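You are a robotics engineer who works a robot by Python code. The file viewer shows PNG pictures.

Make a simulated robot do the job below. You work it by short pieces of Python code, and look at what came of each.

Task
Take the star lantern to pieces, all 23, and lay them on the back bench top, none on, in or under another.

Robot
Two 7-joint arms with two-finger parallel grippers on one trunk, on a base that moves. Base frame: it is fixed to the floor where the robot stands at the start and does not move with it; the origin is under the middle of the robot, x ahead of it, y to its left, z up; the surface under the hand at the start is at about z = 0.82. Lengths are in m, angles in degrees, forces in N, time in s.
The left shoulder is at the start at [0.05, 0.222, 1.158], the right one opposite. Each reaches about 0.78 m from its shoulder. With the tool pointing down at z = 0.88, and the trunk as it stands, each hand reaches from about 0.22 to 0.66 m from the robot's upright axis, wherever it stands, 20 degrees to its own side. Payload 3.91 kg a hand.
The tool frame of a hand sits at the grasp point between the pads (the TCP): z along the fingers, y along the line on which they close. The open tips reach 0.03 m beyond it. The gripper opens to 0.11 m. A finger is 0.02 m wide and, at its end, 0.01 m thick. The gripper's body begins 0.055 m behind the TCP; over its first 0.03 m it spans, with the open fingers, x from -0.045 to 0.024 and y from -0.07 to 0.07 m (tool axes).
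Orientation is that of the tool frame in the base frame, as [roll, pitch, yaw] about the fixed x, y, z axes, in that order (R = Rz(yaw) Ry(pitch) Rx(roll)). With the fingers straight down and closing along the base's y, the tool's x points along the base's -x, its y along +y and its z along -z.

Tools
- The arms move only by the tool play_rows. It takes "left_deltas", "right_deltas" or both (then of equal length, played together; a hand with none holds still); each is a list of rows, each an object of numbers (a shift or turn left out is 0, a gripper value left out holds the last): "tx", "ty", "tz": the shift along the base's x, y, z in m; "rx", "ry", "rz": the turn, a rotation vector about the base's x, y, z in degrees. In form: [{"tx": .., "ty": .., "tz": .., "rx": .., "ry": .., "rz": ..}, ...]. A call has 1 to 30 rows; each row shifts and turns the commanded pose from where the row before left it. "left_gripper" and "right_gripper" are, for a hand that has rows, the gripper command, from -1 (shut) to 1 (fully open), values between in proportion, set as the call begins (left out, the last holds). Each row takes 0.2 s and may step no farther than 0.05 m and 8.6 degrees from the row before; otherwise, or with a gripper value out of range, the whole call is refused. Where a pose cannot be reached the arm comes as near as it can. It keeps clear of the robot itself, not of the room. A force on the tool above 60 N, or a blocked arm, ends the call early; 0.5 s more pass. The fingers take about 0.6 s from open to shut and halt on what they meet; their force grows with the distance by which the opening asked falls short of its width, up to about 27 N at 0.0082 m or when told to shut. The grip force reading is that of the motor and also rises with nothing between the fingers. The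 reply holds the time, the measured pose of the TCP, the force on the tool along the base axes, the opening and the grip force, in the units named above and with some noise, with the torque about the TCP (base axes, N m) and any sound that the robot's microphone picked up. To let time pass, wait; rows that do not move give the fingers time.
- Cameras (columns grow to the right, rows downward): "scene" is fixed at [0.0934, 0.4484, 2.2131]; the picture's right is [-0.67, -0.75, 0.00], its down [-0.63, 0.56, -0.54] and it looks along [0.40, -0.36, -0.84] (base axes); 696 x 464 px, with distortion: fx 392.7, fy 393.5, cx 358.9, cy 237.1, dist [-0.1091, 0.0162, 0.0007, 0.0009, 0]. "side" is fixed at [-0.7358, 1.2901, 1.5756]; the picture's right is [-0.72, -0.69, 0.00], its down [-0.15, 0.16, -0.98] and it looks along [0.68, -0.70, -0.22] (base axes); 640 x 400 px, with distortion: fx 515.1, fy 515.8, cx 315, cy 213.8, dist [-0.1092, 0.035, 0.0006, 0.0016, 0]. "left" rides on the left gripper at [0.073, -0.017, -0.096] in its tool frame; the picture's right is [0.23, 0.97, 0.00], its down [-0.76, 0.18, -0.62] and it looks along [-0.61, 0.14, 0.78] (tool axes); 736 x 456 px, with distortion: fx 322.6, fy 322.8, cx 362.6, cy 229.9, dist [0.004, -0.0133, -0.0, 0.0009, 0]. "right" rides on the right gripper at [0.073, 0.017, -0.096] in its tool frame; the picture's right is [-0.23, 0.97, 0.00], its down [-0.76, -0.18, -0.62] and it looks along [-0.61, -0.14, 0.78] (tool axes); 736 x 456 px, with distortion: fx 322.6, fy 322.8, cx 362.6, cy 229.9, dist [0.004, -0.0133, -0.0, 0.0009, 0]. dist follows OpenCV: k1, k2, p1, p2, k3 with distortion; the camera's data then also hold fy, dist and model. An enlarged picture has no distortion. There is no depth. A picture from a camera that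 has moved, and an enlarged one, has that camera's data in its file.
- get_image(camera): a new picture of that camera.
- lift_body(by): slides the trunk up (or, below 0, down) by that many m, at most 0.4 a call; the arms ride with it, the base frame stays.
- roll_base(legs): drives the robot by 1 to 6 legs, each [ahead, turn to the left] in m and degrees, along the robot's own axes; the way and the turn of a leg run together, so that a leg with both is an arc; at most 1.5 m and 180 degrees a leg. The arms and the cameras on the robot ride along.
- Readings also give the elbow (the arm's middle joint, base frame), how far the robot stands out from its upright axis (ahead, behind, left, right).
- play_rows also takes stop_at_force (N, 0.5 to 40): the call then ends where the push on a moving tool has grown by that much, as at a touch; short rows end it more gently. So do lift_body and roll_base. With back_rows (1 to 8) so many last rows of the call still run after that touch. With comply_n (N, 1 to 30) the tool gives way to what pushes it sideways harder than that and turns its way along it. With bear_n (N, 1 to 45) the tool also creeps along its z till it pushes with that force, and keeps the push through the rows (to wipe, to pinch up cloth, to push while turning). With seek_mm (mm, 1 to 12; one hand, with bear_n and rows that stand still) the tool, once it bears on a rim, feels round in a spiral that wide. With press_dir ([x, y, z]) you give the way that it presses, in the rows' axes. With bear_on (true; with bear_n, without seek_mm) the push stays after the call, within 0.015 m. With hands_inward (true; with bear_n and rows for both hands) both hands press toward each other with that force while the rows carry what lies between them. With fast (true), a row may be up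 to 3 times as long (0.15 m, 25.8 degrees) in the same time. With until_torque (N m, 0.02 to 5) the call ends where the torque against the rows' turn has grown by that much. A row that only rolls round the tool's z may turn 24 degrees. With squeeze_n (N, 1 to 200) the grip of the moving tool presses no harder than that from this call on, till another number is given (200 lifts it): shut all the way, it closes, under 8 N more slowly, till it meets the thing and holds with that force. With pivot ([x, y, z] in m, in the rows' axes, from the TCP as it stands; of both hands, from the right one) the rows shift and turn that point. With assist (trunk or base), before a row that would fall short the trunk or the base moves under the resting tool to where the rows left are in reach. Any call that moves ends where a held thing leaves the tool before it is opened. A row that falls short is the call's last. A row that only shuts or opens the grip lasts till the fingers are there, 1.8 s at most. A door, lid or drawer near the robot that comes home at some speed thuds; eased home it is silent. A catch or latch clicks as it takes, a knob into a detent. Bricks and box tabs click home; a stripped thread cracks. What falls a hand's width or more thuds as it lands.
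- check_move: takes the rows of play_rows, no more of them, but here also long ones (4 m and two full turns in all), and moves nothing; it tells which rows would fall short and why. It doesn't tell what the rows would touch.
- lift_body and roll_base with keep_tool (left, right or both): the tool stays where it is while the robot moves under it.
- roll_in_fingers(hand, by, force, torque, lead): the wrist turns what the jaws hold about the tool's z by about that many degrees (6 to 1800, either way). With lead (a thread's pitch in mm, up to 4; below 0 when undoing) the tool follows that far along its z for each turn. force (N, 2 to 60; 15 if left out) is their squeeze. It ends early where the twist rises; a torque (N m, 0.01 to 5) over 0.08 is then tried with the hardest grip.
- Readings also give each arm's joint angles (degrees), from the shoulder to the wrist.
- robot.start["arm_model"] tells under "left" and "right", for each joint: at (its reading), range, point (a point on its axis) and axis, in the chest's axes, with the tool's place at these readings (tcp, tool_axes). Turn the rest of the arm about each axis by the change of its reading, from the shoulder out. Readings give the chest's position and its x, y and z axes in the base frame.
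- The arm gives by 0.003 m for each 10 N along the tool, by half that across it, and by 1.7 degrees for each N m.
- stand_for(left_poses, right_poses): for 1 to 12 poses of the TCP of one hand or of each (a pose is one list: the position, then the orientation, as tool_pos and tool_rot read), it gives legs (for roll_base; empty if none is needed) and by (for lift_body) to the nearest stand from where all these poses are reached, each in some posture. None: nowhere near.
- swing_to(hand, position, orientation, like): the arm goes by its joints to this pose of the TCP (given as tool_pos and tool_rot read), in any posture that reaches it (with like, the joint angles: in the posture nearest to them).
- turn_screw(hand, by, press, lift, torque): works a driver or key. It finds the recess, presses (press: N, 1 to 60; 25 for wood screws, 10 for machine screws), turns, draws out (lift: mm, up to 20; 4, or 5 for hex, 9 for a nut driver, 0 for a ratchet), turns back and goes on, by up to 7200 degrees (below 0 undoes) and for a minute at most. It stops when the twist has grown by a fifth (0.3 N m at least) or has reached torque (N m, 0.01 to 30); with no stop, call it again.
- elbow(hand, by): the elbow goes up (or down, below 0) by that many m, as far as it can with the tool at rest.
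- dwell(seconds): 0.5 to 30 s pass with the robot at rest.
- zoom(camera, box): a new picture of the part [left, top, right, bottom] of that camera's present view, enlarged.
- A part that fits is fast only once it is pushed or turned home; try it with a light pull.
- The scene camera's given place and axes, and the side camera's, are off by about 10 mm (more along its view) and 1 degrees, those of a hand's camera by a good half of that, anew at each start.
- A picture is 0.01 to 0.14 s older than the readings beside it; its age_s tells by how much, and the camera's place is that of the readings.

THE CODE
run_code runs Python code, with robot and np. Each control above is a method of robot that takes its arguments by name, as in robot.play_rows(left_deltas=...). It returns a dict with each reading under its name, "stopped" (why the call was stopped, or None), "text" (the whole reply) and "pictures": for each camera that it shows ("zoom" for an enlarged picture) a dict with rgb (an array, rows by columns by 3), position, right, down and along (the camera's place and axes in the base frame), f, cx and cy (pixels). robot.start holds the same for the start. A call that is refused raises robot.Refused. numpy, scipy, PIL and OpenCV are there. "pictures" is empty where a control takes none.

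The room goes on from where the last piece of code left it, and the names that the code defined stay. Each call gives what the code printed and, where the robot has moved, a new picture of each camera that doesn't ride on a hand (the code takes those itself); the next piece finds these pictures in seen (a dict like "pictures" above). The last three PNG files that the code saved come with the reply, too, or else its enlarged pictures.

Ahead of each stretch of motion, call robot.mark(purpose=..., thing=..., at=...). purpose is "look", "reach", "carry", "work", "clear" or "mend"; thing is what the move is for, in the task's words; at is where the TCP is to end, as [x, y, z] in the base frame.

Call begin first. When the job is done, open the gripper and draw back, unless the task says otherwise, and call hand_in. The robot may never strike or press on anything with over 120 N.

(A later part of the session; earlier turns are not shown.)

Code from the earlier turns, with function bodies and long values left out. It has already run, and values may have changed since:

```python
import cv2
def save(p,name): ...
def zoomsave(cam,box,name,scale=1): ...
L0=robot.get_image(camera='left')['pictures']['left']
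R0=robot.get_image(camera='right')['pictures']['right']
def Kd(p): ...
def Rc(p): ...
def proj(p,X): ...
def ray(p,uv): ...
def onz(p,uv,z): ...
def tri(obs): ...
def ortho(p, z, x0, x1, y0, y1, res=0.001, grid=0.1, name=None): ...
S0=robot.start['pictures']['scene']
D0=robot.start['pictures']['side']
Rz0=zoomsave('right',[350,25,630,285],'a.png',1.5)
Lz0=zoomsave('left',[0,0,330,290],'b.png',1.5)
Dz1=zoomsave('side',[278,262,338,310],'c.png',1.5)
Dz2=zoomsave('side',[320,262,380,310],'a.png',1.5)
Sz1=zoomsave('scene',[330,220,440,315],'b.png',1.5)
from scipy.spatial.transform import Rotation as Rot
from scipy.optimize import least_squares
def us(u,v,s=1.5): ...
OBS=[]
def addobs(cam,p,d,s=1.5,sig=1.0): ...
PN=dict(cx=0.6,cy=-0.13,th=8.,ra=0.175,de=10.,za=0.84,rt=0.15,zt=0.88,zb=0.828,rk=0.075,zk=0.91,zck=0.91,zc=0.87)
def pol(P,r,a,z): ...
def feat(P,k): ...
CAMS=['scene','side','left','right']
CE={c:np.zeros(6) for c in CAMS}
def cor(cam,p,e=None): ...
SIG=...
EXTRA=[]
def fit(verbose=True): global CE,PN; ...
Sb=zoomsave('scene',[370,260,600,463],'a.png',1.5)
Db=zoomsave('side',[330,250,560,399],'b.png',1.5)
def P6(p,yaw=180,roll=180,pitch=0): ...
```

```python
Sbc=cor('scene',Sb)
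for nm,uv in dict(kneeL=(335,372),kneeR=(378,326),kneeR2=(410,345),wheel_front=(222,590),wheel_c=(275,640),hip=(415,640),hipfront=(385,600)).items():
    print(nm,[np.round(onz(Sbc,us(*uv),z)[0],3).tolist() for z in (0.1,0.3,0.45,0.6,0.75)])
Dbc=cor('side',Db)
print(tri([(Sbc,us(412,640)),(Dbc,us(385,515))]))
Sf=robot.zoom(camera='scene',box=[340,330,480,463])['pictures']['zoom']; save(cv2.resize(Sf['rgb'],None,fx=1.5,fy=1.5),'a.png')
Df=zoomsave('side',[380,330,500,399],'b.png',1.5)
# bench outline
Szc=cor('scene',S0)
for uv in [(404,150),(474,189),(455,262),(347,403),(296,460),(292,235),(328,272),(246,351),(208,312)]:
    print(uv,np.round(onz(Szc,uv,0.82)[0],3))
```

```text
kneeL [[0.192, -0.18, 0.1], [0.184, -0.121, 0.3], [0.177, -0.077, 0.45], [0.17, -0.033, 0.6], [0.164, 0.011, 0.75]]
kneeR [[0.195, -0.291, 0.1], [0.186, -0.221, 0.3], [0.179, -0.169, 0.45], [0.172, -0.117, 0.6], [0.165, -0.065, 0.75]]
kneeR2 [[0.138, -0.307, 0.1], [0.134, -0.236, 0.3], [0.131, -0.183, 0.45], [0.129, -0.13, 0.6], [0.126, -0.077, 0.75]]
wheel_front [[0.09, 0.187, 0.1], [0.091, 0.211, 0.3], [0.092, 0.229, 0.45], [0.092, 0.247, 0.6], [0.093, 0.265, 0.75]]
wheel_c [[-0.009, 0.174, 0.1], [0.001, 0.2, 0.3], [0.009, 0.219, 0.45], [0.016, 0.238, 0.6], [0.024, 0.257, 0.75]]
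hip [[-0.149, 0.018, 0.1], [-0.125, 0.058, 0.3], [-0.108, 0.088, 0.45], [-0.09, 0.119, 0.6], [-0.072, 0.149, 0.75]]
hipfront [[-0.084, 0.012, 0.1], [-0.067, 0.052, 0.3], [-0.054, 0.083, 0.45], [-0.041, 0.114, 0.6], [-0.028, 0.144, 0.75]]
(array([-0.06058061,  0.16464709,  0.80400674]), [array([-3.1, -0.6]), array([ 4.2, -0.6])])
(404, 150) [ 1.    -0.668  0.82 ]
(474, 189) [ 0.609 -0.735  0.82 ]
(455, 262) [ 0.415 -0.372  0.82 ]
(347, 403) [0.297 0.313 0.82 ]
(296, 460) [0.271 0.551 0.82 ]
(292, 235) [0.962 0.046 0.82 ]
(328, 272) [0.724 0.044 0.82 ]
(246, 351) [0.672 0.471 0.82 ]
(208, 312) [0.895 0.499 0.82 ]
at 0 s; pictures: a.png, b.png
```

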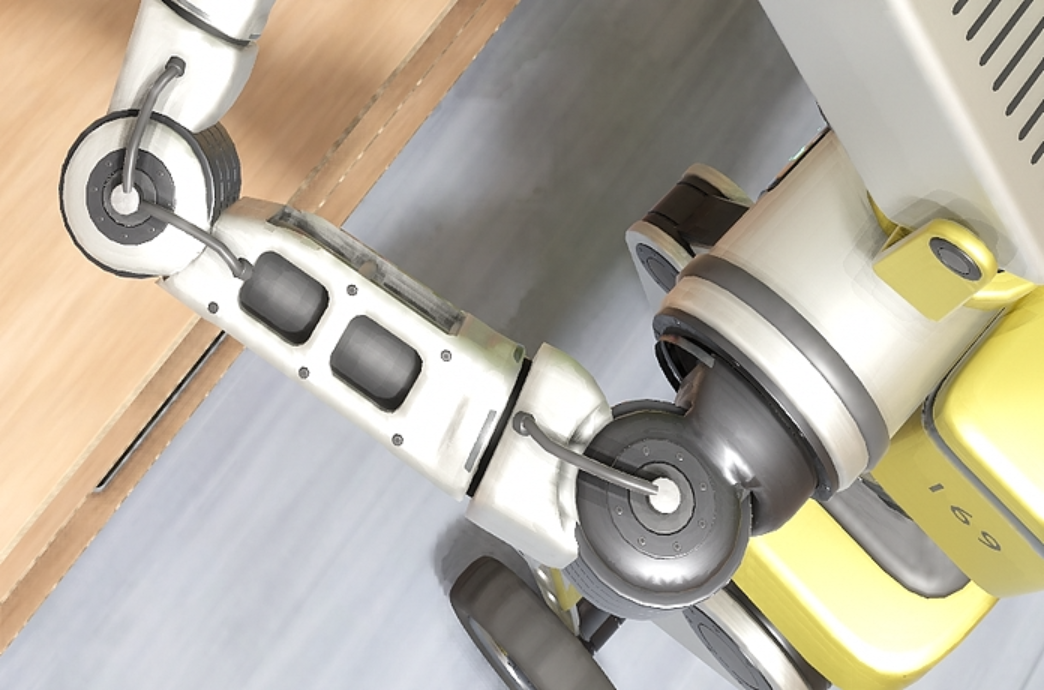

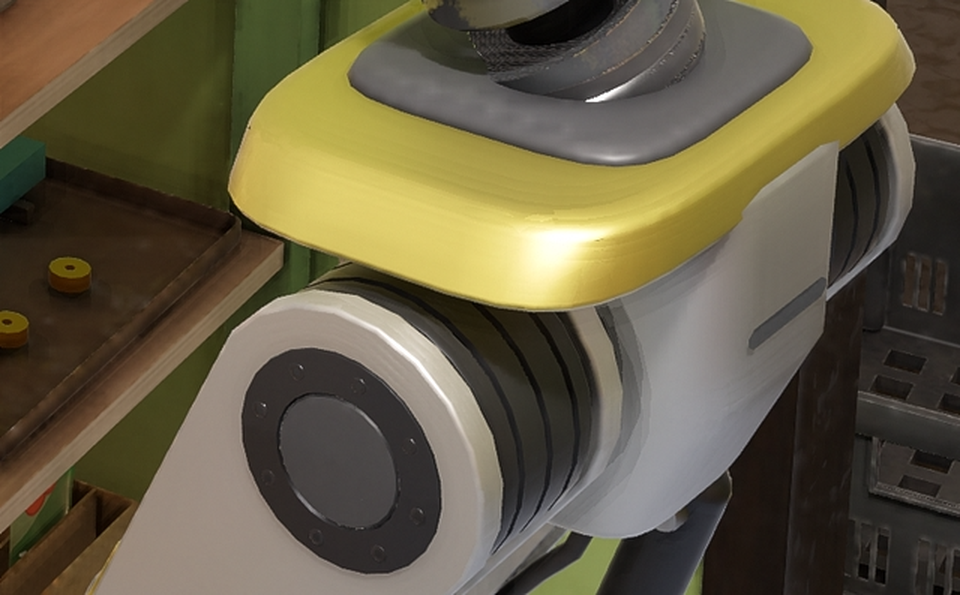

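```python
Sc=cor('scene',S0); Dc=cor('side',D0)
A=np.radians(8.2); U=np.array([np.cos(A),np.sin(A),0]); V=np.array([-np.sin(A),np.cos(A),0])
def uv_(X): X=np.array(X); return np.round([X@U,X@V,X[2]],3)
def B(u,v,z): return u*U+v*V+np.array([0,0,z])
for nm,a,b in [('shelf',(472,45),(378,121)),('riserFR',(328,272),(272,276)),('riserFL',(246,351),(189,311)),('riserBR',(292,235),(237,264))]:
    X,r=tri([(Sc,a),(Dc,b)]); print(nm,uv_(X),r)
def onu(p,uv,u):
    v=ray(p,uv)[0]; t=(u-p['position']@U)/(v@U); return p['position']+t*v
for uv in [(362,250),(355,425),(100,440),(100,620-25)]: print('lower shelf',uv_(onu(Dbc,us(*uv),0.35)))
for x in (0.58,0.60,0.62,0.64,0.66):
    t=np.array([x,-0.222,0.864]); d=t-np.array(robot.start['right_tool_pos'])
    r=robot.check_move(right_deltas=[dict(tx=d[0],ty=d[1],tz=d[2])]); print(x,r['text'][:300])
```

```text
shelf [ 0.677 -0.809  1.468] [array([ 0.6, -0. ]), array([-0.4,  0.1])]
riserFR [ 0.686 -0.027  0.913] [array([-0.3, -0. ]), array([0.3, 0. ])]
riserFL [0.698 0.374 0.906] [array([-0.3, -0. ]), array([0.4, 0.1])]
riserBR [ 0.905 -0.058  0.912] [array([0.2, 0. ]), array([-0.2, -0. ])]
lower shelf [ 0.35  -0.627  0.623]
lower shelf [ 0.35  -0.626  0.399]
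lower shelf [ 0.35  -0.054  0.638]
lower shelf [ 0.35  -0.056  0.474]
0.58 right hand would fall short: row 1 (row 1: joint 1, 2 at its end (1 is at the shoulder); short by 0.105 m and 0.0 degrees; another posture of the arm reaches the last pose; with assist the robot looks for a place from which the rows are in reach)
0.6 right hand would fall short: row 1 (row 1: joint 1, 2 at its end (1 is at the shoulder); short by 0.122 m and 0.0 degrees; another posture of the arm reaches the last pose; with assist the robot looks for a place from which the rows are in reach)
0.62 right hand would fall short: row 1 (row 1: joint 1, 2 at its end (1 is at the shoulder); short by 0.139 m and 0.0 degrees; another posture of the arm reaches the last pose; with assist the robot looks for a place from which the rows are in reach)
0.64 right hand would fall short: row 1 (row 1: joint 1, 2 at its end (1 is at the shoulder); short by 0.158 m and 0.0 degrees; no clear posture reaches the last pose from here; it does with the base 0.1 m ahead and 0.0 to the left; it does with the tool turned by [21.0, -21.0, 0.0] degrees about the bas
0.66 right hand would fall short: row 1 (row 1: joint 1, 2 at its end (1 is at the shoulder); short by 0.177 m and 0.0 degrees; no clear posture reaches the last pose from here; it does with the base 0.1 m ahead and 0.0 to the left; it does with the tool turned by [0.0, -30.0, 0.0] degrees about the base
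at 0 s; pictures: scene, side
```

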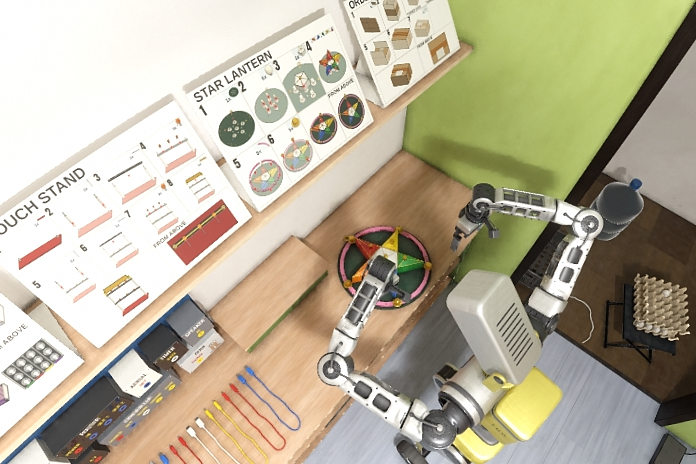

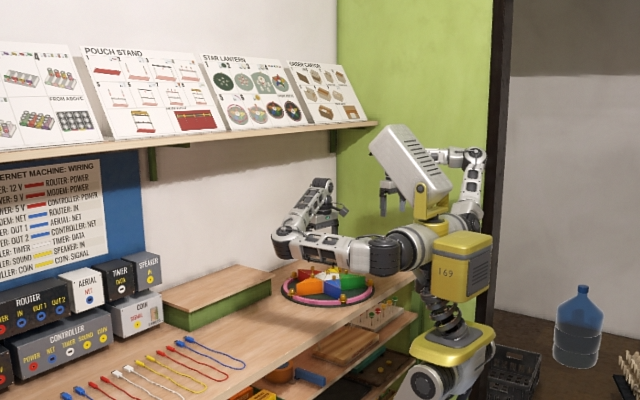

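```python
AM=robot.start['arm_model']
def fk(hand,q,full=False):
    m=AM[hand]; R=np.eye(3); t=np.zeros(3); pts=[]; axs=[]
    for i in range(7):
        a=np.array(m['axis'][i]); a=a/np.linalg.norm(a); p=np.array(m['point'][i])
        pts.append(R@p+t); axs.append(R@a)
        Ri=Rot.from_rotvec(a*np.radians(q[i]-m['at'][i])).as_matrix()
        t=t+R@(p-Ri@p); R=R@Ri
    T=np.array(m['tool_axes']).T
    P=R@np.array(m['tcp'])+t
    return (P,R@T,np.array(pts),np.array(axs)) if full else (P,R@T)
def Rdown(yaw,tilt=0,tdir=None):
    # yaw: 0 = camera toward the robot (reading yaw 180), closing along y.  tilt: fingers lean toward direction tdir (deg)
    R=Rot.from_euler('xyz',[180,0,180+yaw],degrees=True).as_matrix()
    if tilt:
        a=np.radians(yaw if tdir is None else tdir); ax=np.array([np.sin(a),-np.cos(a),0])
        R=Rot.from_rotvec(ax*np.radians(tilt)).as_matrix()@R
    return R
def ik(hand,P,R,q0,w=0.0005,elz=None):
    rg=np.array(AM[hand]['range'])
    def f(q):
        p,r,pts,_=fk(hand,q,True)
        e=[(p-P)*100,Rot.from_matrix(r@R.T).as_rotvec()*20,w*(q-q0)]
        if elz is not None: e.append([(pts[3][2]-elz)*3])
        return np.concatenate(e)
    s=least_squares(f,np.clip(q0,rg[:,0]+.1,rg[:,1]-.1),bounds=(rg[:,0],rg[:,1]))
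    p,r,pts,_=fk(hand,s.x,True)
    return s.x,np.linalg.norm(p-P),pts[3]
CH=np.array([0,0,1.158])
print(np.round(Rdown(0),2), np.round(Rdown(0,20)[:,2],2))
qL=np.array(AM['left']['at'])
for q0 in ([70,30,-64,80,90,-90,70],):
  for P in ([0.45,0.1,0.9],[0.3,0.1,0.9],[0.55,0,0.9],[0.35,0.45,0.87]):
    for elz in (-0.05,0.0,0.05):
        q,e,el=ik('left',np.array(P)-CH,Rdown(0),np.array(q0,float),elz=elz); print('L',P,np.round(q),round(e,4),np.round(el+CH,2))
for q0 in ([70,30,64,80,-90,90,-70],[70,30,-64,80,90,-90,70],[70,30,64,80,90,-90,70],[70,30,-64,80,-90,90,-70]):
    q,e,el=ik('right',np.array([0.45,-0.1,0.9])-CH,Rdown(0),np.array(q0,float),elz=0); print('R',np.round(q),round(e,4),np.round(el+CH,2))
```

```text
[[-1.  0.  0.]
 [ 0.  1.  0.]
 [ 0.  0. -1.]] [ 0.34  0.   -0.94]
L [0.45, 0.1, 0.9] [ 79.  30. -88.  95.  80. -87.  66.] 0.0 [0.31 0.35 1.11]
L [0.45, 0.1, 0.9] [  91.   29. -104.   95.   90.  -76.   67.] 0.0 [0.32 0.35 1.16]
L [0.45, 0.1, 0.9] [ 102.   25. -119.   95.  100.  -65.   66.] 0.0 [0.32 0.33 1.21]
L [0.3, 0.1, 0.9] [ 79.  38. -94. 129.  76. -87.  92.] 0.0 [0.29 0.39 1.11]
L [0.3, 0.1, 0.9] [  91.   36. -107.  129.   80.  -77.   95.] 0.0 [0.3  0.38 1.16]
L [0.3, 0.1, 0.9] [ 103.   32. -119.  129.   85.  -66.   96.] 0.0 [0.31 0.36 1.21]
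L [0.55, 0, 0.9] [ 80.  -0. -85.  48.  79. -87.  48.] 0.0 [0.34 0.2  1.11]
L [0.55, 0, 0.9] [  91.   -2. -111.   48.  105.  -76.   48.] 0.0 [0.35 0.19 1.16]
L [0.55, 0, 0.9] [ 102.  -10. -141.   48.  139.  -64.   40.] 0.0 [0.34 0.16 1.2 ]
L [0.35, 0.45, 0.87] [  4.  81. -16. 105.  78. -81.  17.] 0.0 [0.07 0.52 1.11]
L [0.35, 0.45, 0.87] [  89.   87. -107.  105.   85.  -72.   19.] 0.0 [0.08 0.52 1.15]
L [0.35, 0.45, 0.87] [ 126.   85. -147.  105.   87.  -69.   19.] 0.0 [0.09 0.52 1.17]
R [  91.   29. -104.   95.  -91.   77. -113.] 0.0 [ 0.32 -0.35  1.16]
R [  91.   29. -104.   95.   90.  -77.   66.] 0.0 [ 0.32 -0.35  1.16]
R [  91.   29. -104.   95.   89.  -77.   66.] 0.0 [ 0.32 -0.35  1.16]
R [  91.   29. -104.   95.  -90.   76. -113.] 0.0 [ 0.32 -0.35  1.16]
at 0 s; pictures: none, as the robot has not moved
```

```python
ST=dict(robot.start)
def upd(r):
    for k,v in r.items():
        if k not in('pictures',): ST[k]=v
    return r
def brief(r,h=None):
    for hh in ([h] if h else ['left','right']):
        if hh+'_tool_pos' in r:
            print(hh,'pos',r[hh+'_tool_pos'],'uv',uv_(r[hh+'_tool_pos']),'rot',r[hh+'_tool_rot'],'F',r[hh+'_force'],'M',r[hh+'_moment'],'w',r[hh+'_grip_width'],'gf',r[hh+'_gripper_force'],'q',r[hh+'_joint angles'])
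    print('  t',r.get('clock'),'chest',r.get('chest position'),'stopped',r.get('stopped'), {k:v for k,v in r.items() if 'sound' in k or 'heard' in k})
robot.mark(purpose='reach',thing='star lantern',at=[0.534,0.129,1.095])
r=upd(robot.roll_base(legs=[[0.12,8.2]])); print(r['text'])
```

```text
clock: 5.7
left_tool_pos: [0.5232, 0.1233, 1.0952]
left_tool_rot: [180.0, 0.1, -172.4]
left_force: [-1.1, 0.3, -0.2]
left_moment: [0.01, 0.03, 0.02]
left_grip_width: 0.11
left_gripper_force: 0.0
left_joint angles: [89.2, 19.7, -64.5, 93.9, 91.0, -115.2, 74.2]
left_elbow: [0.4003, 0.3543, 1.1631]
right_tool_pos: [0.5168, -0.2173, 1.175]
right_tool_rot: [-180.0, 0.0, -172.5]
right_force: [0.7, 0.4, 0.3]
right_moment: [-0.03, 0.02, 0.03]
right_grip_width: 0.1103
right_gripper_force: 0.0
right_joint angles: [-18.9, 132.8, 37.5, 104.7, -48.4, 89.8, -144.1]
right_elbow: [0.2968, -0.4038, 1.3544]
trunk travel left (down, up): [-0.4, 0.082]
robot x, y, heading: [0.1064, 0.0054, 7.7]
stands out: [0.472, 0.293, 0.373, 0.507]
chest position: [0.1071, 0.007, 1.1577]
chest axes: [[0.9914, 0.1311, 0.0], [-0.1311, 0.9914, 0.0], [0.0, 0.0, 1.0]]
stops so far: 1
stopped in leg 1: the robot was blocked (the scanner: something stands in the base's way); the commanded pose is now the measured one
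at 6 s; pictures: scene, side
```

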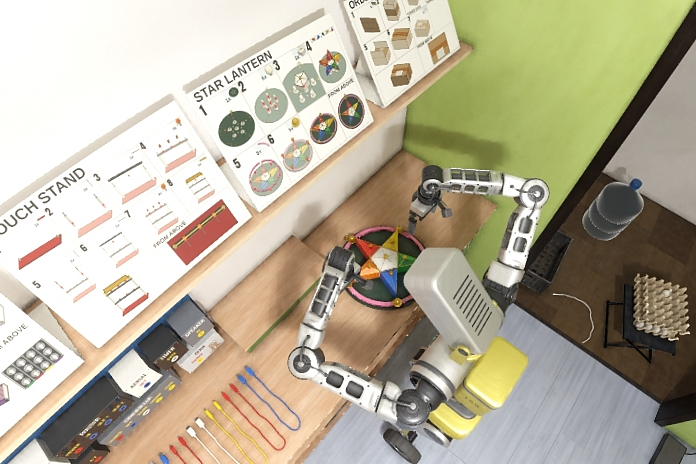

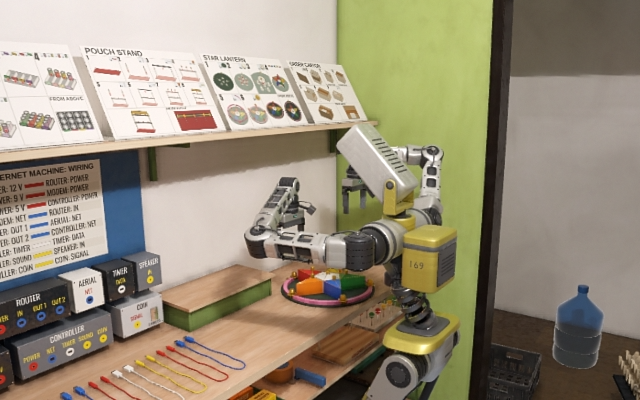

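```python
def overlay(cam,p,keys,name,scale=1.5,P=None):
    im=cv2.resize(p['rgb'],None,fx=scale,fy=scale,interpolation=cv2.INTER_CUBIC); pc=cor(cam,p)
    for k in keys:
        X=feat(P or PN,k) if isinstance(k,tuple) else k
        uv=(proj(pc,X)[0]+.5)*scale-.5
        if 0<=uv[0]<im.shape[1] and 0<=uv[1]<im.shape[0]:
            cv2.circle(im,(int(uv[0]*16),int(uv[1]*16)),24,(255,0,255) if not(isinstance(k,tuple) and k[0]=='pin') else (0,255,255),-1,cv2.LINE_AA,4)
    save(im,name)
ALLK=[('pin',k,s) for k in range(5) for s in(1,-1)]+[(n,k) for n in('knob','tip','cap') for k in range(5)]+[('ck',)]
def zoomat(cam,X,half,base=None):
    p=base or robot.get_image(camera=cam)['pictures'][cam]
    c=proj(cor(cam,p),X)[0]; H,W=p['rgb'].shape[:2]; hx=half*W/H
    box=[max(0,c[0]-hx),max(0,c[1]-half),min(W-1,c[0]+hx),min(H-1,c[1]+half)]
    return robot.zoom(camera=cam,box=[int(round(b)) for b in box])['pictures']['zoom']
C0=pol(PN,0,0,0.85)
R1=robot.get_image(camera='right')['pictures']['right']; L1=robot.get_image(camera='left')['pictures']['left']
overlay('right',R1,ALLK,'a.png'); overlay('left',L1,ALLK,'b.png')
Sz2=robot.zoom(camera='scene',box=[330,220,440,315])['pictures']['zoom']; overlay('scene',Sz2,ALLK,'c.png')
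```

```text
at 6 s; pictures: a.png, b.png, c.png
```

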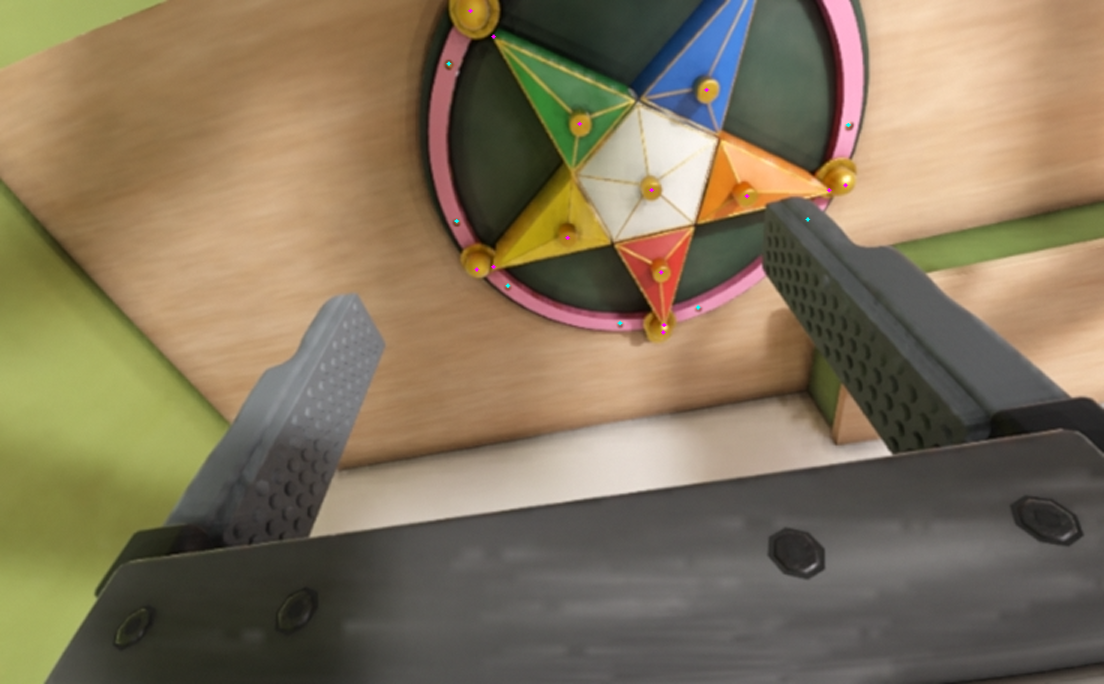

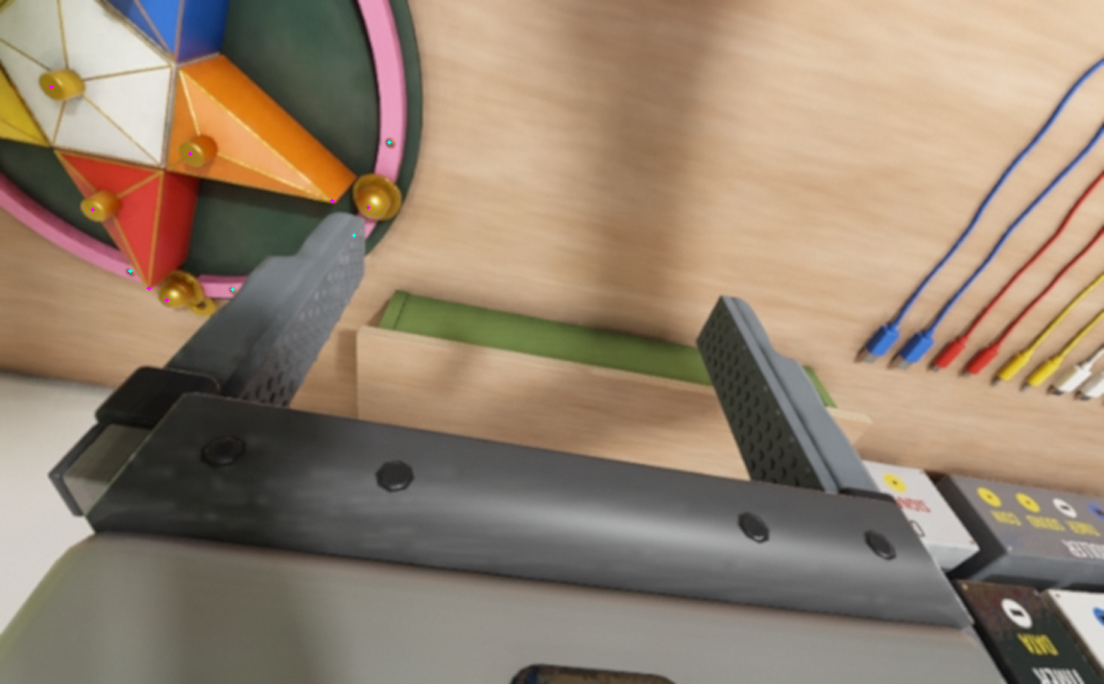

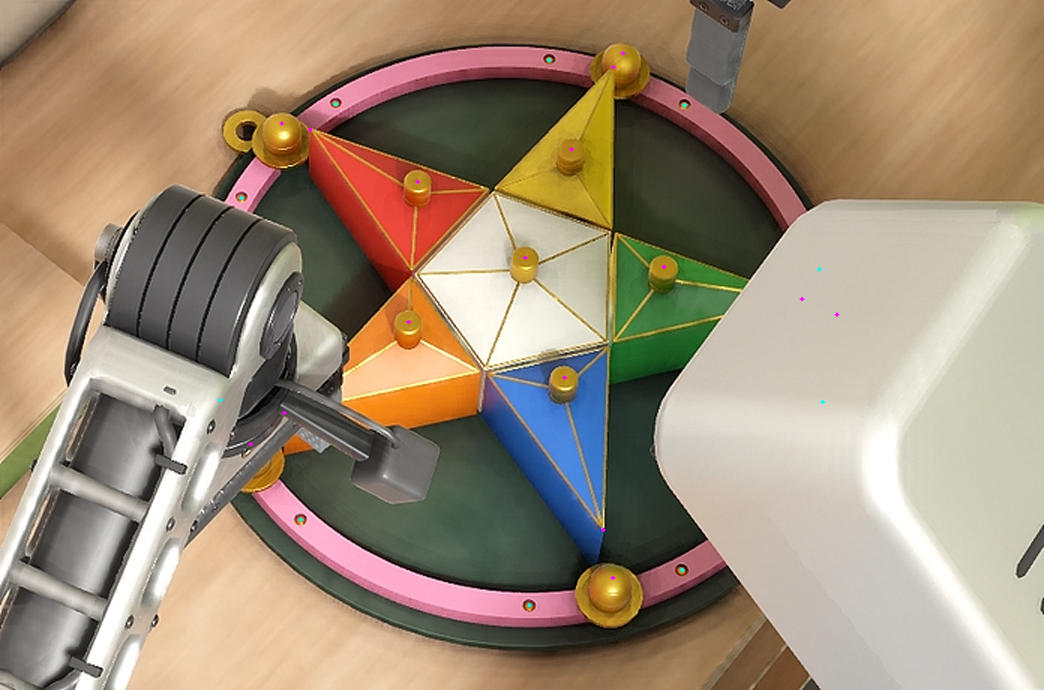

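```python
def TR(hand,s=None):
    s=s or ST; return np.array(s[hand+'_tool_pos'],float),Rot.from_euler('xyz',s[hand+'_tool_rot'],degrees=True).as_matrix()
def nomcam(hand):
    # hand camera in the tool frame, from the start pictures
    p=dict(L0 if hand=='left' else R0); P,R=TR(hand,robot.start)
    p['position']=np.array([0.073,-0.017 if hand=='left' else 0.017,-0.096])
    for k in('right','down','along'): p[k]=R.T@p[k]
    return p
def intool(hand,z):
    n=nomcam(hand); q=dict(z)
    for k in('position','right','down','along'): q[k]=n[k]
    return q
def drawf(hand,z,w,name,scale=1.5):
    im=cv2.resize(z['rgb'],None,fx=scale,fy=scale,interpolation=cv2.INTER_CUBIC); pc=cor(hand,intool(hand,z))
    for s in(1,-1):
        pts=np.array([[.01,s*w/2,-.03],[.01,s*w/2,.03],[-.01,s*w/2,.03],[-.01,s*w/2,-.03]])
        uv=(proj(pc,pts)+.5)*scale-.5
        cv2.polylines(im,[(uv*16).astype(np.int32)],False,(255,0,0),1,cv2.LINE_AA,4)
    save(im,name)
for h in('left','right'):
    P,R=TR(h); p=L1 if h=='left' else R1; print(h,R.T@(p['position']-P))
Rf=robot.zoom(camera='right',box=[130,110,650,380])['pictures']['zoom']; drawf('right',Rf,0.11,'a.png',2)
Lf=robot.zoom(camera='left',box=[110,110,600,350])['pictures']['zoom']; drawf('left',Lf,0.11,'b.png',2)
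```

```text
left [ 0.07335558 -0.01722728 -0.09672818]
right [ 0.07224439  0.01818536 -0.0956    ]
at 6 s; pictures: a.png, b.png
```

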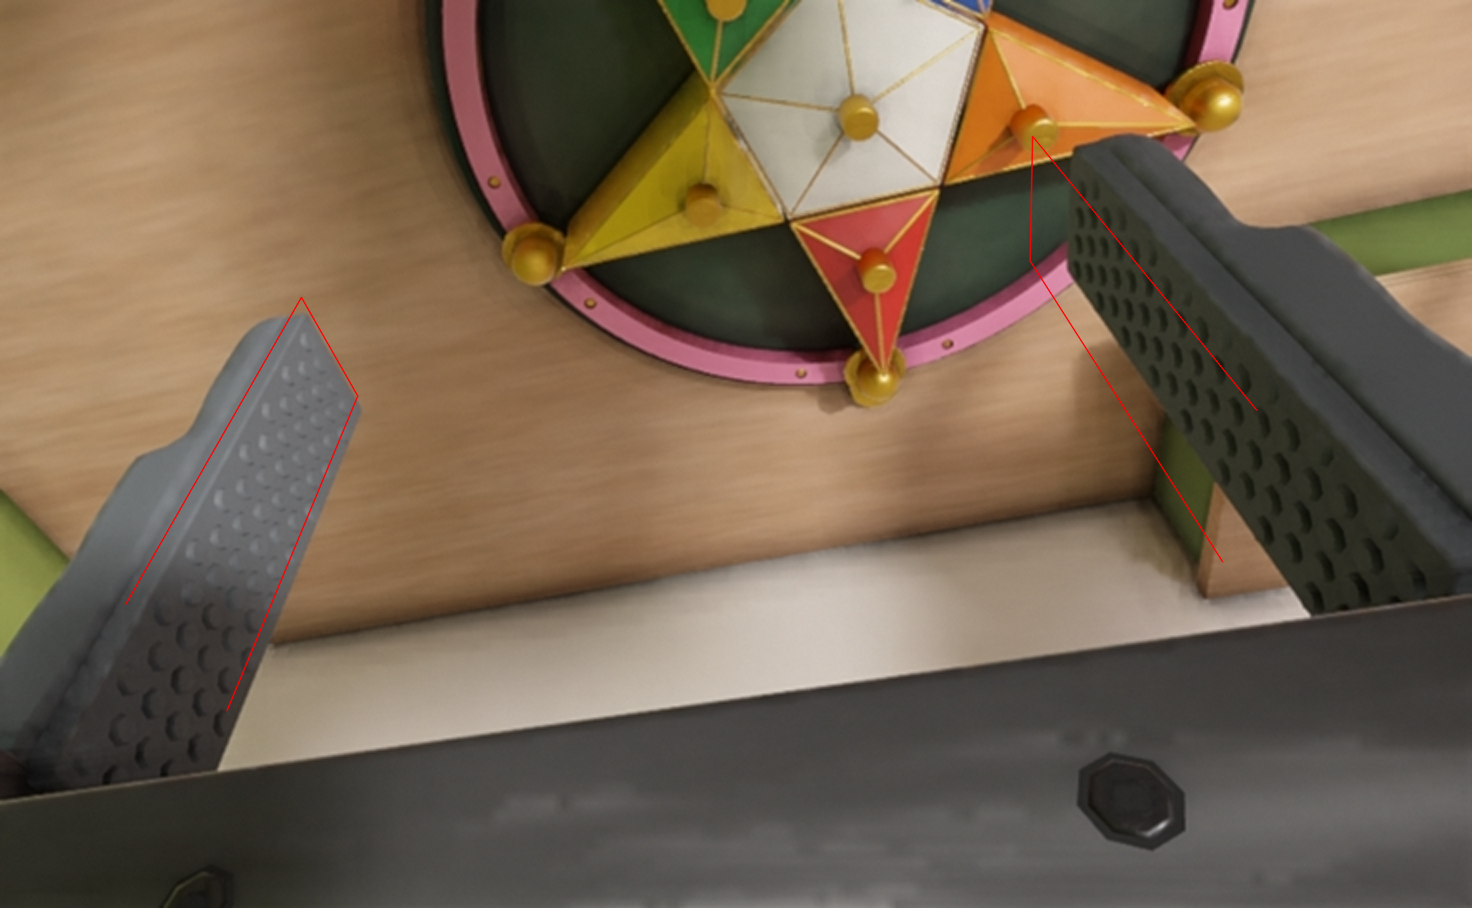

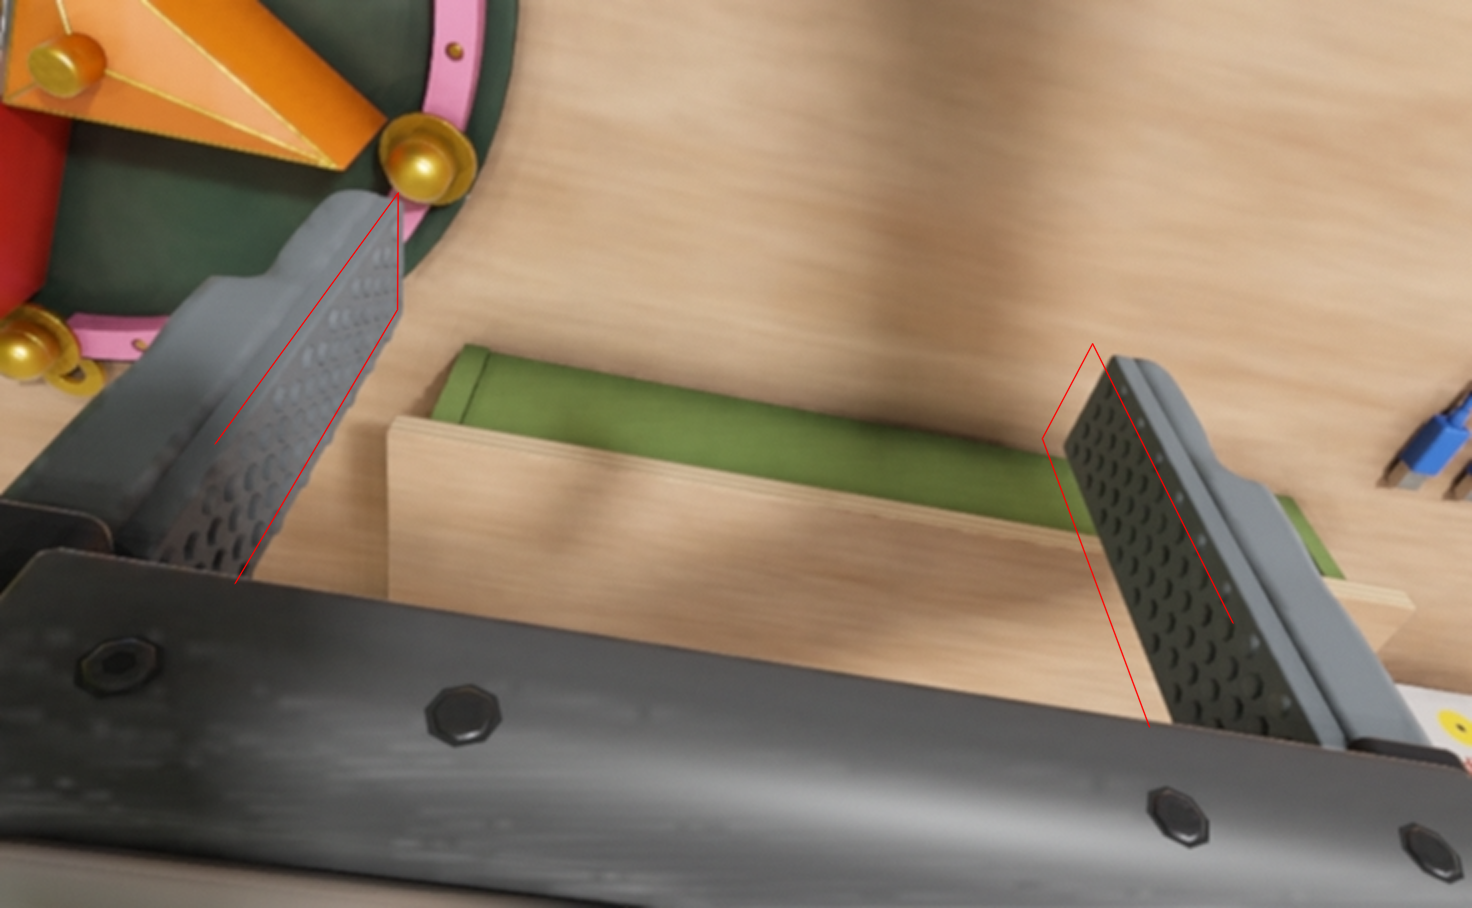

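```python
_feat0=feat
def feat(P,k):
    if k[0]=='fing': return np.array([P['fx']*k[2],k[1]*(k[3]/2+P['fo']),P['fz']])
    if k[0]=='screw': return np.array([P['sx'],k[1]*P['sy%d'%k[2]],P['sz']])
    return _feat0(P,k)
PN.update(fx=0.009,fo=0.,fz=0.03,sx=0.024,sz=-0.065,sy1=0.03,sy2=0.055)
EXTRA=[lambda P,E:[(P['fx']-0.0095)/0.001,P['fo']/0.0007,(P['fz']-0.03)/0.001,(P['sx']-0.024)/0.002]]
addobs('right',intool('right',Rf),{('fing',-1,1,.11):(308,314),('fing',-1,-1,.11):(362,408),('fing',1,1,.11):(1072,150),('fing',1,-1,.11):(1069,270)},2,1.0)
addobs('left',intool('left',Lf),{('fing',-1,1,.11):(402,198),('fing',-1,-1,.11):(404,310),('fing',1,1,.11):(1113,356),('fing',1,-1,.11):(1064,444)},2,1.0)
addobs('right',intool('right',R1),{('screw',-1,2):(133,626),('screw',-1,1):(296,609),('screw',1,1):(796,552),('screw',1,2):(1046,520)},1.5,1.5)
addobs('left',intool('left',L1),{('screw',-1,2):(222,451),('screw',-1,1):(394,476),('screw',1,1):(753,527),('screw',1,2):(880,544)},1.5,1.5)
addobs('right',Rf,{('pin',1,-1):(494,182),('pin',1,1):(590,303),('pin',0,-1):(801,373),('pin',0,1):(948,344),('ck',):(857,119),('knob',0):(878,274),('knob',1):(701,207),('knob',4):(1040,131),('tip',1):(562,271),('tip',4):(1196,130)},2,1.0)
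addobs('right',R1,{('pin',2,1):(449,64),('pin',4,1):(849,126),('knob',2):(579,125),('knob',3):(707,90),('tip',2):(493,36)},1.5,0.8)
addobs('left',Lf,{('pin',4,1):(454,50),('pin',0,1):(141,345),('knob',4):(53,71),('tip',4):(343,170),('tipb',4):(387,119)},2,1.0)
addobs('left',L1,{('ck',):(52,84),('knob',0):(93,207),('pin',0,-1):(130,271),('tip',0):(150,288)},1.5,0.8)
addobs('scene',Sz2,{('pin',3,1):(682,569),('knob',3):(565,377),('knob',4):(408,321),('tip',3):(603,530)})
fit()
```

```text
{'cx': (0.5957, 0.0011), 'cy': (-0.1448, 0.0004), 'th': (8.2765, 0.077), 'ra': (0.1725, 0.0003), 'de': (14.0161, 0.0434), 'za': (0.8359, 0.002), 'rt': (0.1517, 0.0003), 'zt': (0.8741, 0.002), 'zb': (0.824, 0.0021), 'rk': (0.0742, 0.0002), 'zk': (0.8992, 0.002), 'zck': (0.8992, 0.002), 'zc': (0.8595, 0.002), 'fx': (0.0093, 0.0002), 'fo': (0.0003, 0.0006), 'fz': (0.0297, 0.001), 'sx': (0.0229, 0.0007), 'sz': (-0.063, 0.0014), 'sy1': (0.0253, 0.0004), 'sy2': (0.046, 0.0008)}
scene [ 0.5 -6.1  1.8] [ 0.23  0.14 -0.22]
side [  3.2   8.4 -10.4] [ 0.03 -0.54  0.3 ]
left [-0.8 -0.2 -6.7] [ 0.24  0.2  -0.28]
right [-3.3 -3.4 11.2] [-0.52 -0.12  0.44]
rms 0.8589883955269633
right ('ck',) [1.4 3.2]
left ('knob', 1) [-0.4  2.6]
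left ('tip', 1) [-2.9 -0.2]
right ('knob', 1) [0.7 2.4]
right ('tip', 1) [ 0.3 -2.4]
right ('tip', 4) [-1.3 -4. ]
left ('ck',) [0.6 2.3]
at 6 s; pictures: none, as the robot has not moved
```

```python
from scipy.spatial.transform import Slerp
CMD={h:TR(h) for h in('left','right')}
TH=8.2
def G(w): return float(np.clip(w/0.055-1,-1,1))
def RB(yaw,tilt=0,tdir=None): return Rdown(yaw+TH,tilt,None if tdir is None else tdir+TH)
def eul(R): return [float(x) for x in Rot.from_matrix(R).as_euler('xyz',degrees=True)]
def plan(P0,R0_,wps,v=0.04,w=7.5,acc=0.016,blend=0.05,vend=None,rotspan=(0.0,1.0)):
    """wps: list of positions; last entry (pos,R). Rounded corners, eased speed; rotation spread over rotspan of the way."""
    Pe,Re=wps[-1]; pts=[np.array(P0)]+[np.array(p,float) for p in wps[:-1]]+[np.array(Pe,float)]
    dense=[pts[0]]
    for i in range(1,len(pts)-1):
        a,b,c=pts[i-1],pts[i],pts[i+1]; la=np.linalg.norm(b-a); lc=np.linalg.norm(c-b)
        bl=blend[i-1] if isinstance(blend,(list,tuple)) else blend
        da=min(bl,la*(0.5 if i>1 else 0.9)); dc=min(bl,lc*(0.5 if i<len(pts)-2 else 0.9))
        p0=b+(a-b)/max(la,1e-9)*da; p2=b+(c-b)/max(lc,1e-9)*dc
        for t in np.linspace(0,1,15): dense.append((1-t)**2*p0+2*t*(1-t)*b+t*t*p2)
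    dense.append(pts[-1]); dense=np.array(dense)
    s=np.r_[0,np.cumsum(np.linalg.norm(np.diff(dense,axis=0),axis=1))]; L=max(s[-1],1e-6)
    rv=Rot.from_matrix(Re@R0_.T).as_rotvec(); ang=np.degrees(np.linalg.norm(rv))
    ss=np.linspace(0,L,600)
    if isinstance(rotspan,dict): a0,a1=rotspan['a']/L,1-rotspan['b']/L
    else: a0,a1=rotspan
    x=np.clip((ss/L-a0)/(a1-a0),0,1); fr=0.5*x+0.5*(x*x*(3-2*x))
    dfr=np.gradient(fr,ss)*ang
    vv=np.minimum(v,w/np.maximum(dfr,1e-9))
    vv[0]=min(vv[0],0.002); vv[-1]=min(vv[-1],0.002); ds=ss[1]
    for i in range(1,len(ss)): vv[i]=min(vv[i],np.sqrt(vv[i-1]**2+2*acc*ds))
    for i in range(len(ss)-2,-1,-1): vv[i]=min(vv[i],np.sqrt(vv[i+1]**2+2*acc*0.7*ds))
    tt=np.r_[0,np.cumsum(ds/(0.5*(vv[1:]+vv[:-1])))]; N=max(1,int(np.ceil(tt[-1])))
    sk=np.interp(np.linspace(0,tt[-1],N+1),tt,ss)
    Ps=np.stack([np.interp(sk,s,dense[:,j]) for j in range(3)],1); fk_=np.interp(sk,ss,fr)
    rows=[]
    for i in range(N):
        d=Ps[i+1]-Ps[i]; r=np.degrees(rv)*(fk_[i+1]-fk_[i])
        rows.append(dict(tx=float(d[0]),ty=float(d[1]),tz=float(d[2]),rx=float(r[0]),ry=float(r[1]),rz=float(r[2])))
    return rows
def apply(P,R,rows):
    for r in rows:
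        P=P+np.array([r.get('tx',0),r.get('ty',0),r.get('tz',0)]); R=Rot.from_rotvec(np.radians([r.get('rx',0),r.get('ry',0),r.get('rz',0)])).as_matrix()@R
    return P,R
def play(hand,rows,grip=None,quiet=False,**kw):
    a={hand+'_deltas':rows}
    if grip is not None: a[hand+'_gripper']=grip
    r=upd(robot.play_rows(**a,**kw))
    if r['stopped']: CMD[hand]=TR(hand); print('STOPPED:',r['stopped'])
    else: CMD[hand]=apply(*CMD[hand],rows)
    P,R=TR(hand); e=P-CMD[hand][0]; er=np.degrees(Rot.from_matrix(R@CMD[hand][1].T).magnitude())
    extra=[l for l in r['text'].split('\n') if not l.startswith(('left_','right_','clock','trunk travel','robot x','stands out','chest','stops so far'))]
    if not quiet: print(hand,'t',r['clock'],'uv',np.round([P@U,P@V,P[2]],4),'err',np.round(e*1000,1),round(er,2),'F',r[hand+'_force'],'M',r[hand+'_moment'],'w',r[hand+'_grip_width'],'gf',r[hand+'_gripper_force'],'q',np.round(r[hand+'_joint angles']),'chz',r['chest position'][2],extra)
    return r
def check(hand,rows): return robot.check_move(**{hand+'_deltas':rows})['text']
def okc(t): return 'fall short' not in t
def move(hand,wps,grip=None,dry=False,playkw={},**kw):
    rows=plan(*CMD[hand],wps,**kw); assert len(rows)<=30,len(rows)
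    t=check(hand,rows)
    if dry or not okc(t): print(len(rows),'rows;',t); 
    if dry: return rows
    assert okc(t)
    return play(hand,rows,grip,**playkw)
def Z(z): return np.array([0,0,z])
def at(X,z): X=np.array(X,float).copy(); X[2]=z; return X
def mark(p,t,X): robot.mark(purpose=p,thing=t,at=[float(round(x,4)) for x in X])
c4=feat(PN,('cap',4)); print(c4,uv_(c4))
rows=move('left',[at(c4,1.0),(at(c4,0.935),RB(40))],dry=True,blend=0.08)
for r in rows: print({k:round(v,3) for k,v in r.items()})
```

```text
[0.62482065 0.02528858 0.85950224] [ 0.622 -0.064  0.86 ]
9 rows; every row is in reach
{'tx': 0.006, 'ty': -0.005, 'tz': -0.005, 'rx': -0.001, 'ry': 0.002, 'rz': 0.965}
{'tx': 0.015, 'ty': -0.014, 'tz': -0.014, 'rx': -0.004, 'ry': 0.008, 'rz': 3.381}
{'tx': 0.022, 'ty': -0.021, 'tz': -0.02, 'rx': -0.008, 'ry': 0.015, 'rz': 6.772}
{'tx': 0.02, 'ty': -0.019, 'tz': -0.019, 'rx': -0.009, 'ry': 0.016, 'rz': 7.292}
{'tx': 0.017, 'ty': -0.017, 'tz': -0.022, 'rx': -0.009, 'ry': 0.016, 'rz': 7.292}
{'tx': 0.014, 'ty': -0.014, 'tz': -0.028, 'rx': -0.008, 'ry': 0.016, 'rz': 7.166}
{'tx': 0.007, 'ty': -0.006, 'tz': -0.027, 'rx': -0.006, 'ry': 0.011, 'rz': 4.766}
{'tx': 0.001, 'ty': -0.001, 'tz': -0.018, 'rx': -0.003, 'ry': 0.005, 'rz': 2.249}
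{'tx': 0.0, 'ty': -0.0, 'tz': -0.007, 'rx': -0.001, 'ry': 0.002, 'rz': 0.716}
at 6 s; pictures: scene, side
```

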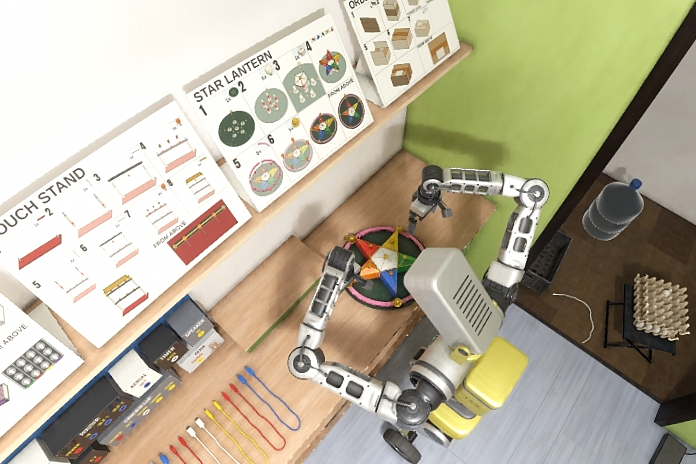

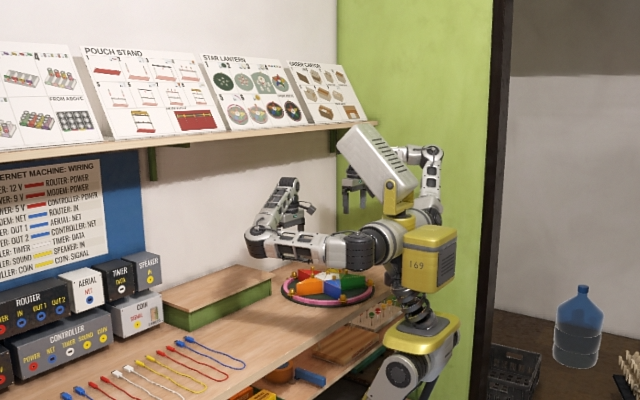

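```python
mark('reach','star lantern cap',at(c4,0.873))
r=move('left',[at(c4,1.0),(at(c4,0.925),RB(40))],grip=G(0.044),blend=0.08)
L2=robot.get_image(camera='left')['pictures']['left']; overlay('left',L2,ALLK,'a.png')
Dz=robot.zoom(camera='side',box=[265,255,345,310])['pictures']['zoom']; 
P,R=TR('left'); w=ST['left_grip_width']
FT=[P+R@np.array([a*0.0093,s*w/2,0.03]) for a in(1,-1) for s in(1,-1)]
overlay('side',Dz,ALLK+FT,'b.png',2)
```

```text
left t 7.9 uv [ 0.6205 -0.0649  0.9243] err [-1.4 -1.  -0.7] 0.24 F [0.8, -0.7, -1.0] M [-0.01, 0.0, -0.02] w 0.0438 gf 0.1 q [ 84.  -4. -88.  54.  83. -89.  98.] chz 1.1559 ["left joints allow a turn about the tool's z of: [270.0, -70.0]"]
at 8 s; pictures: scene, side, a.png, b.png
```

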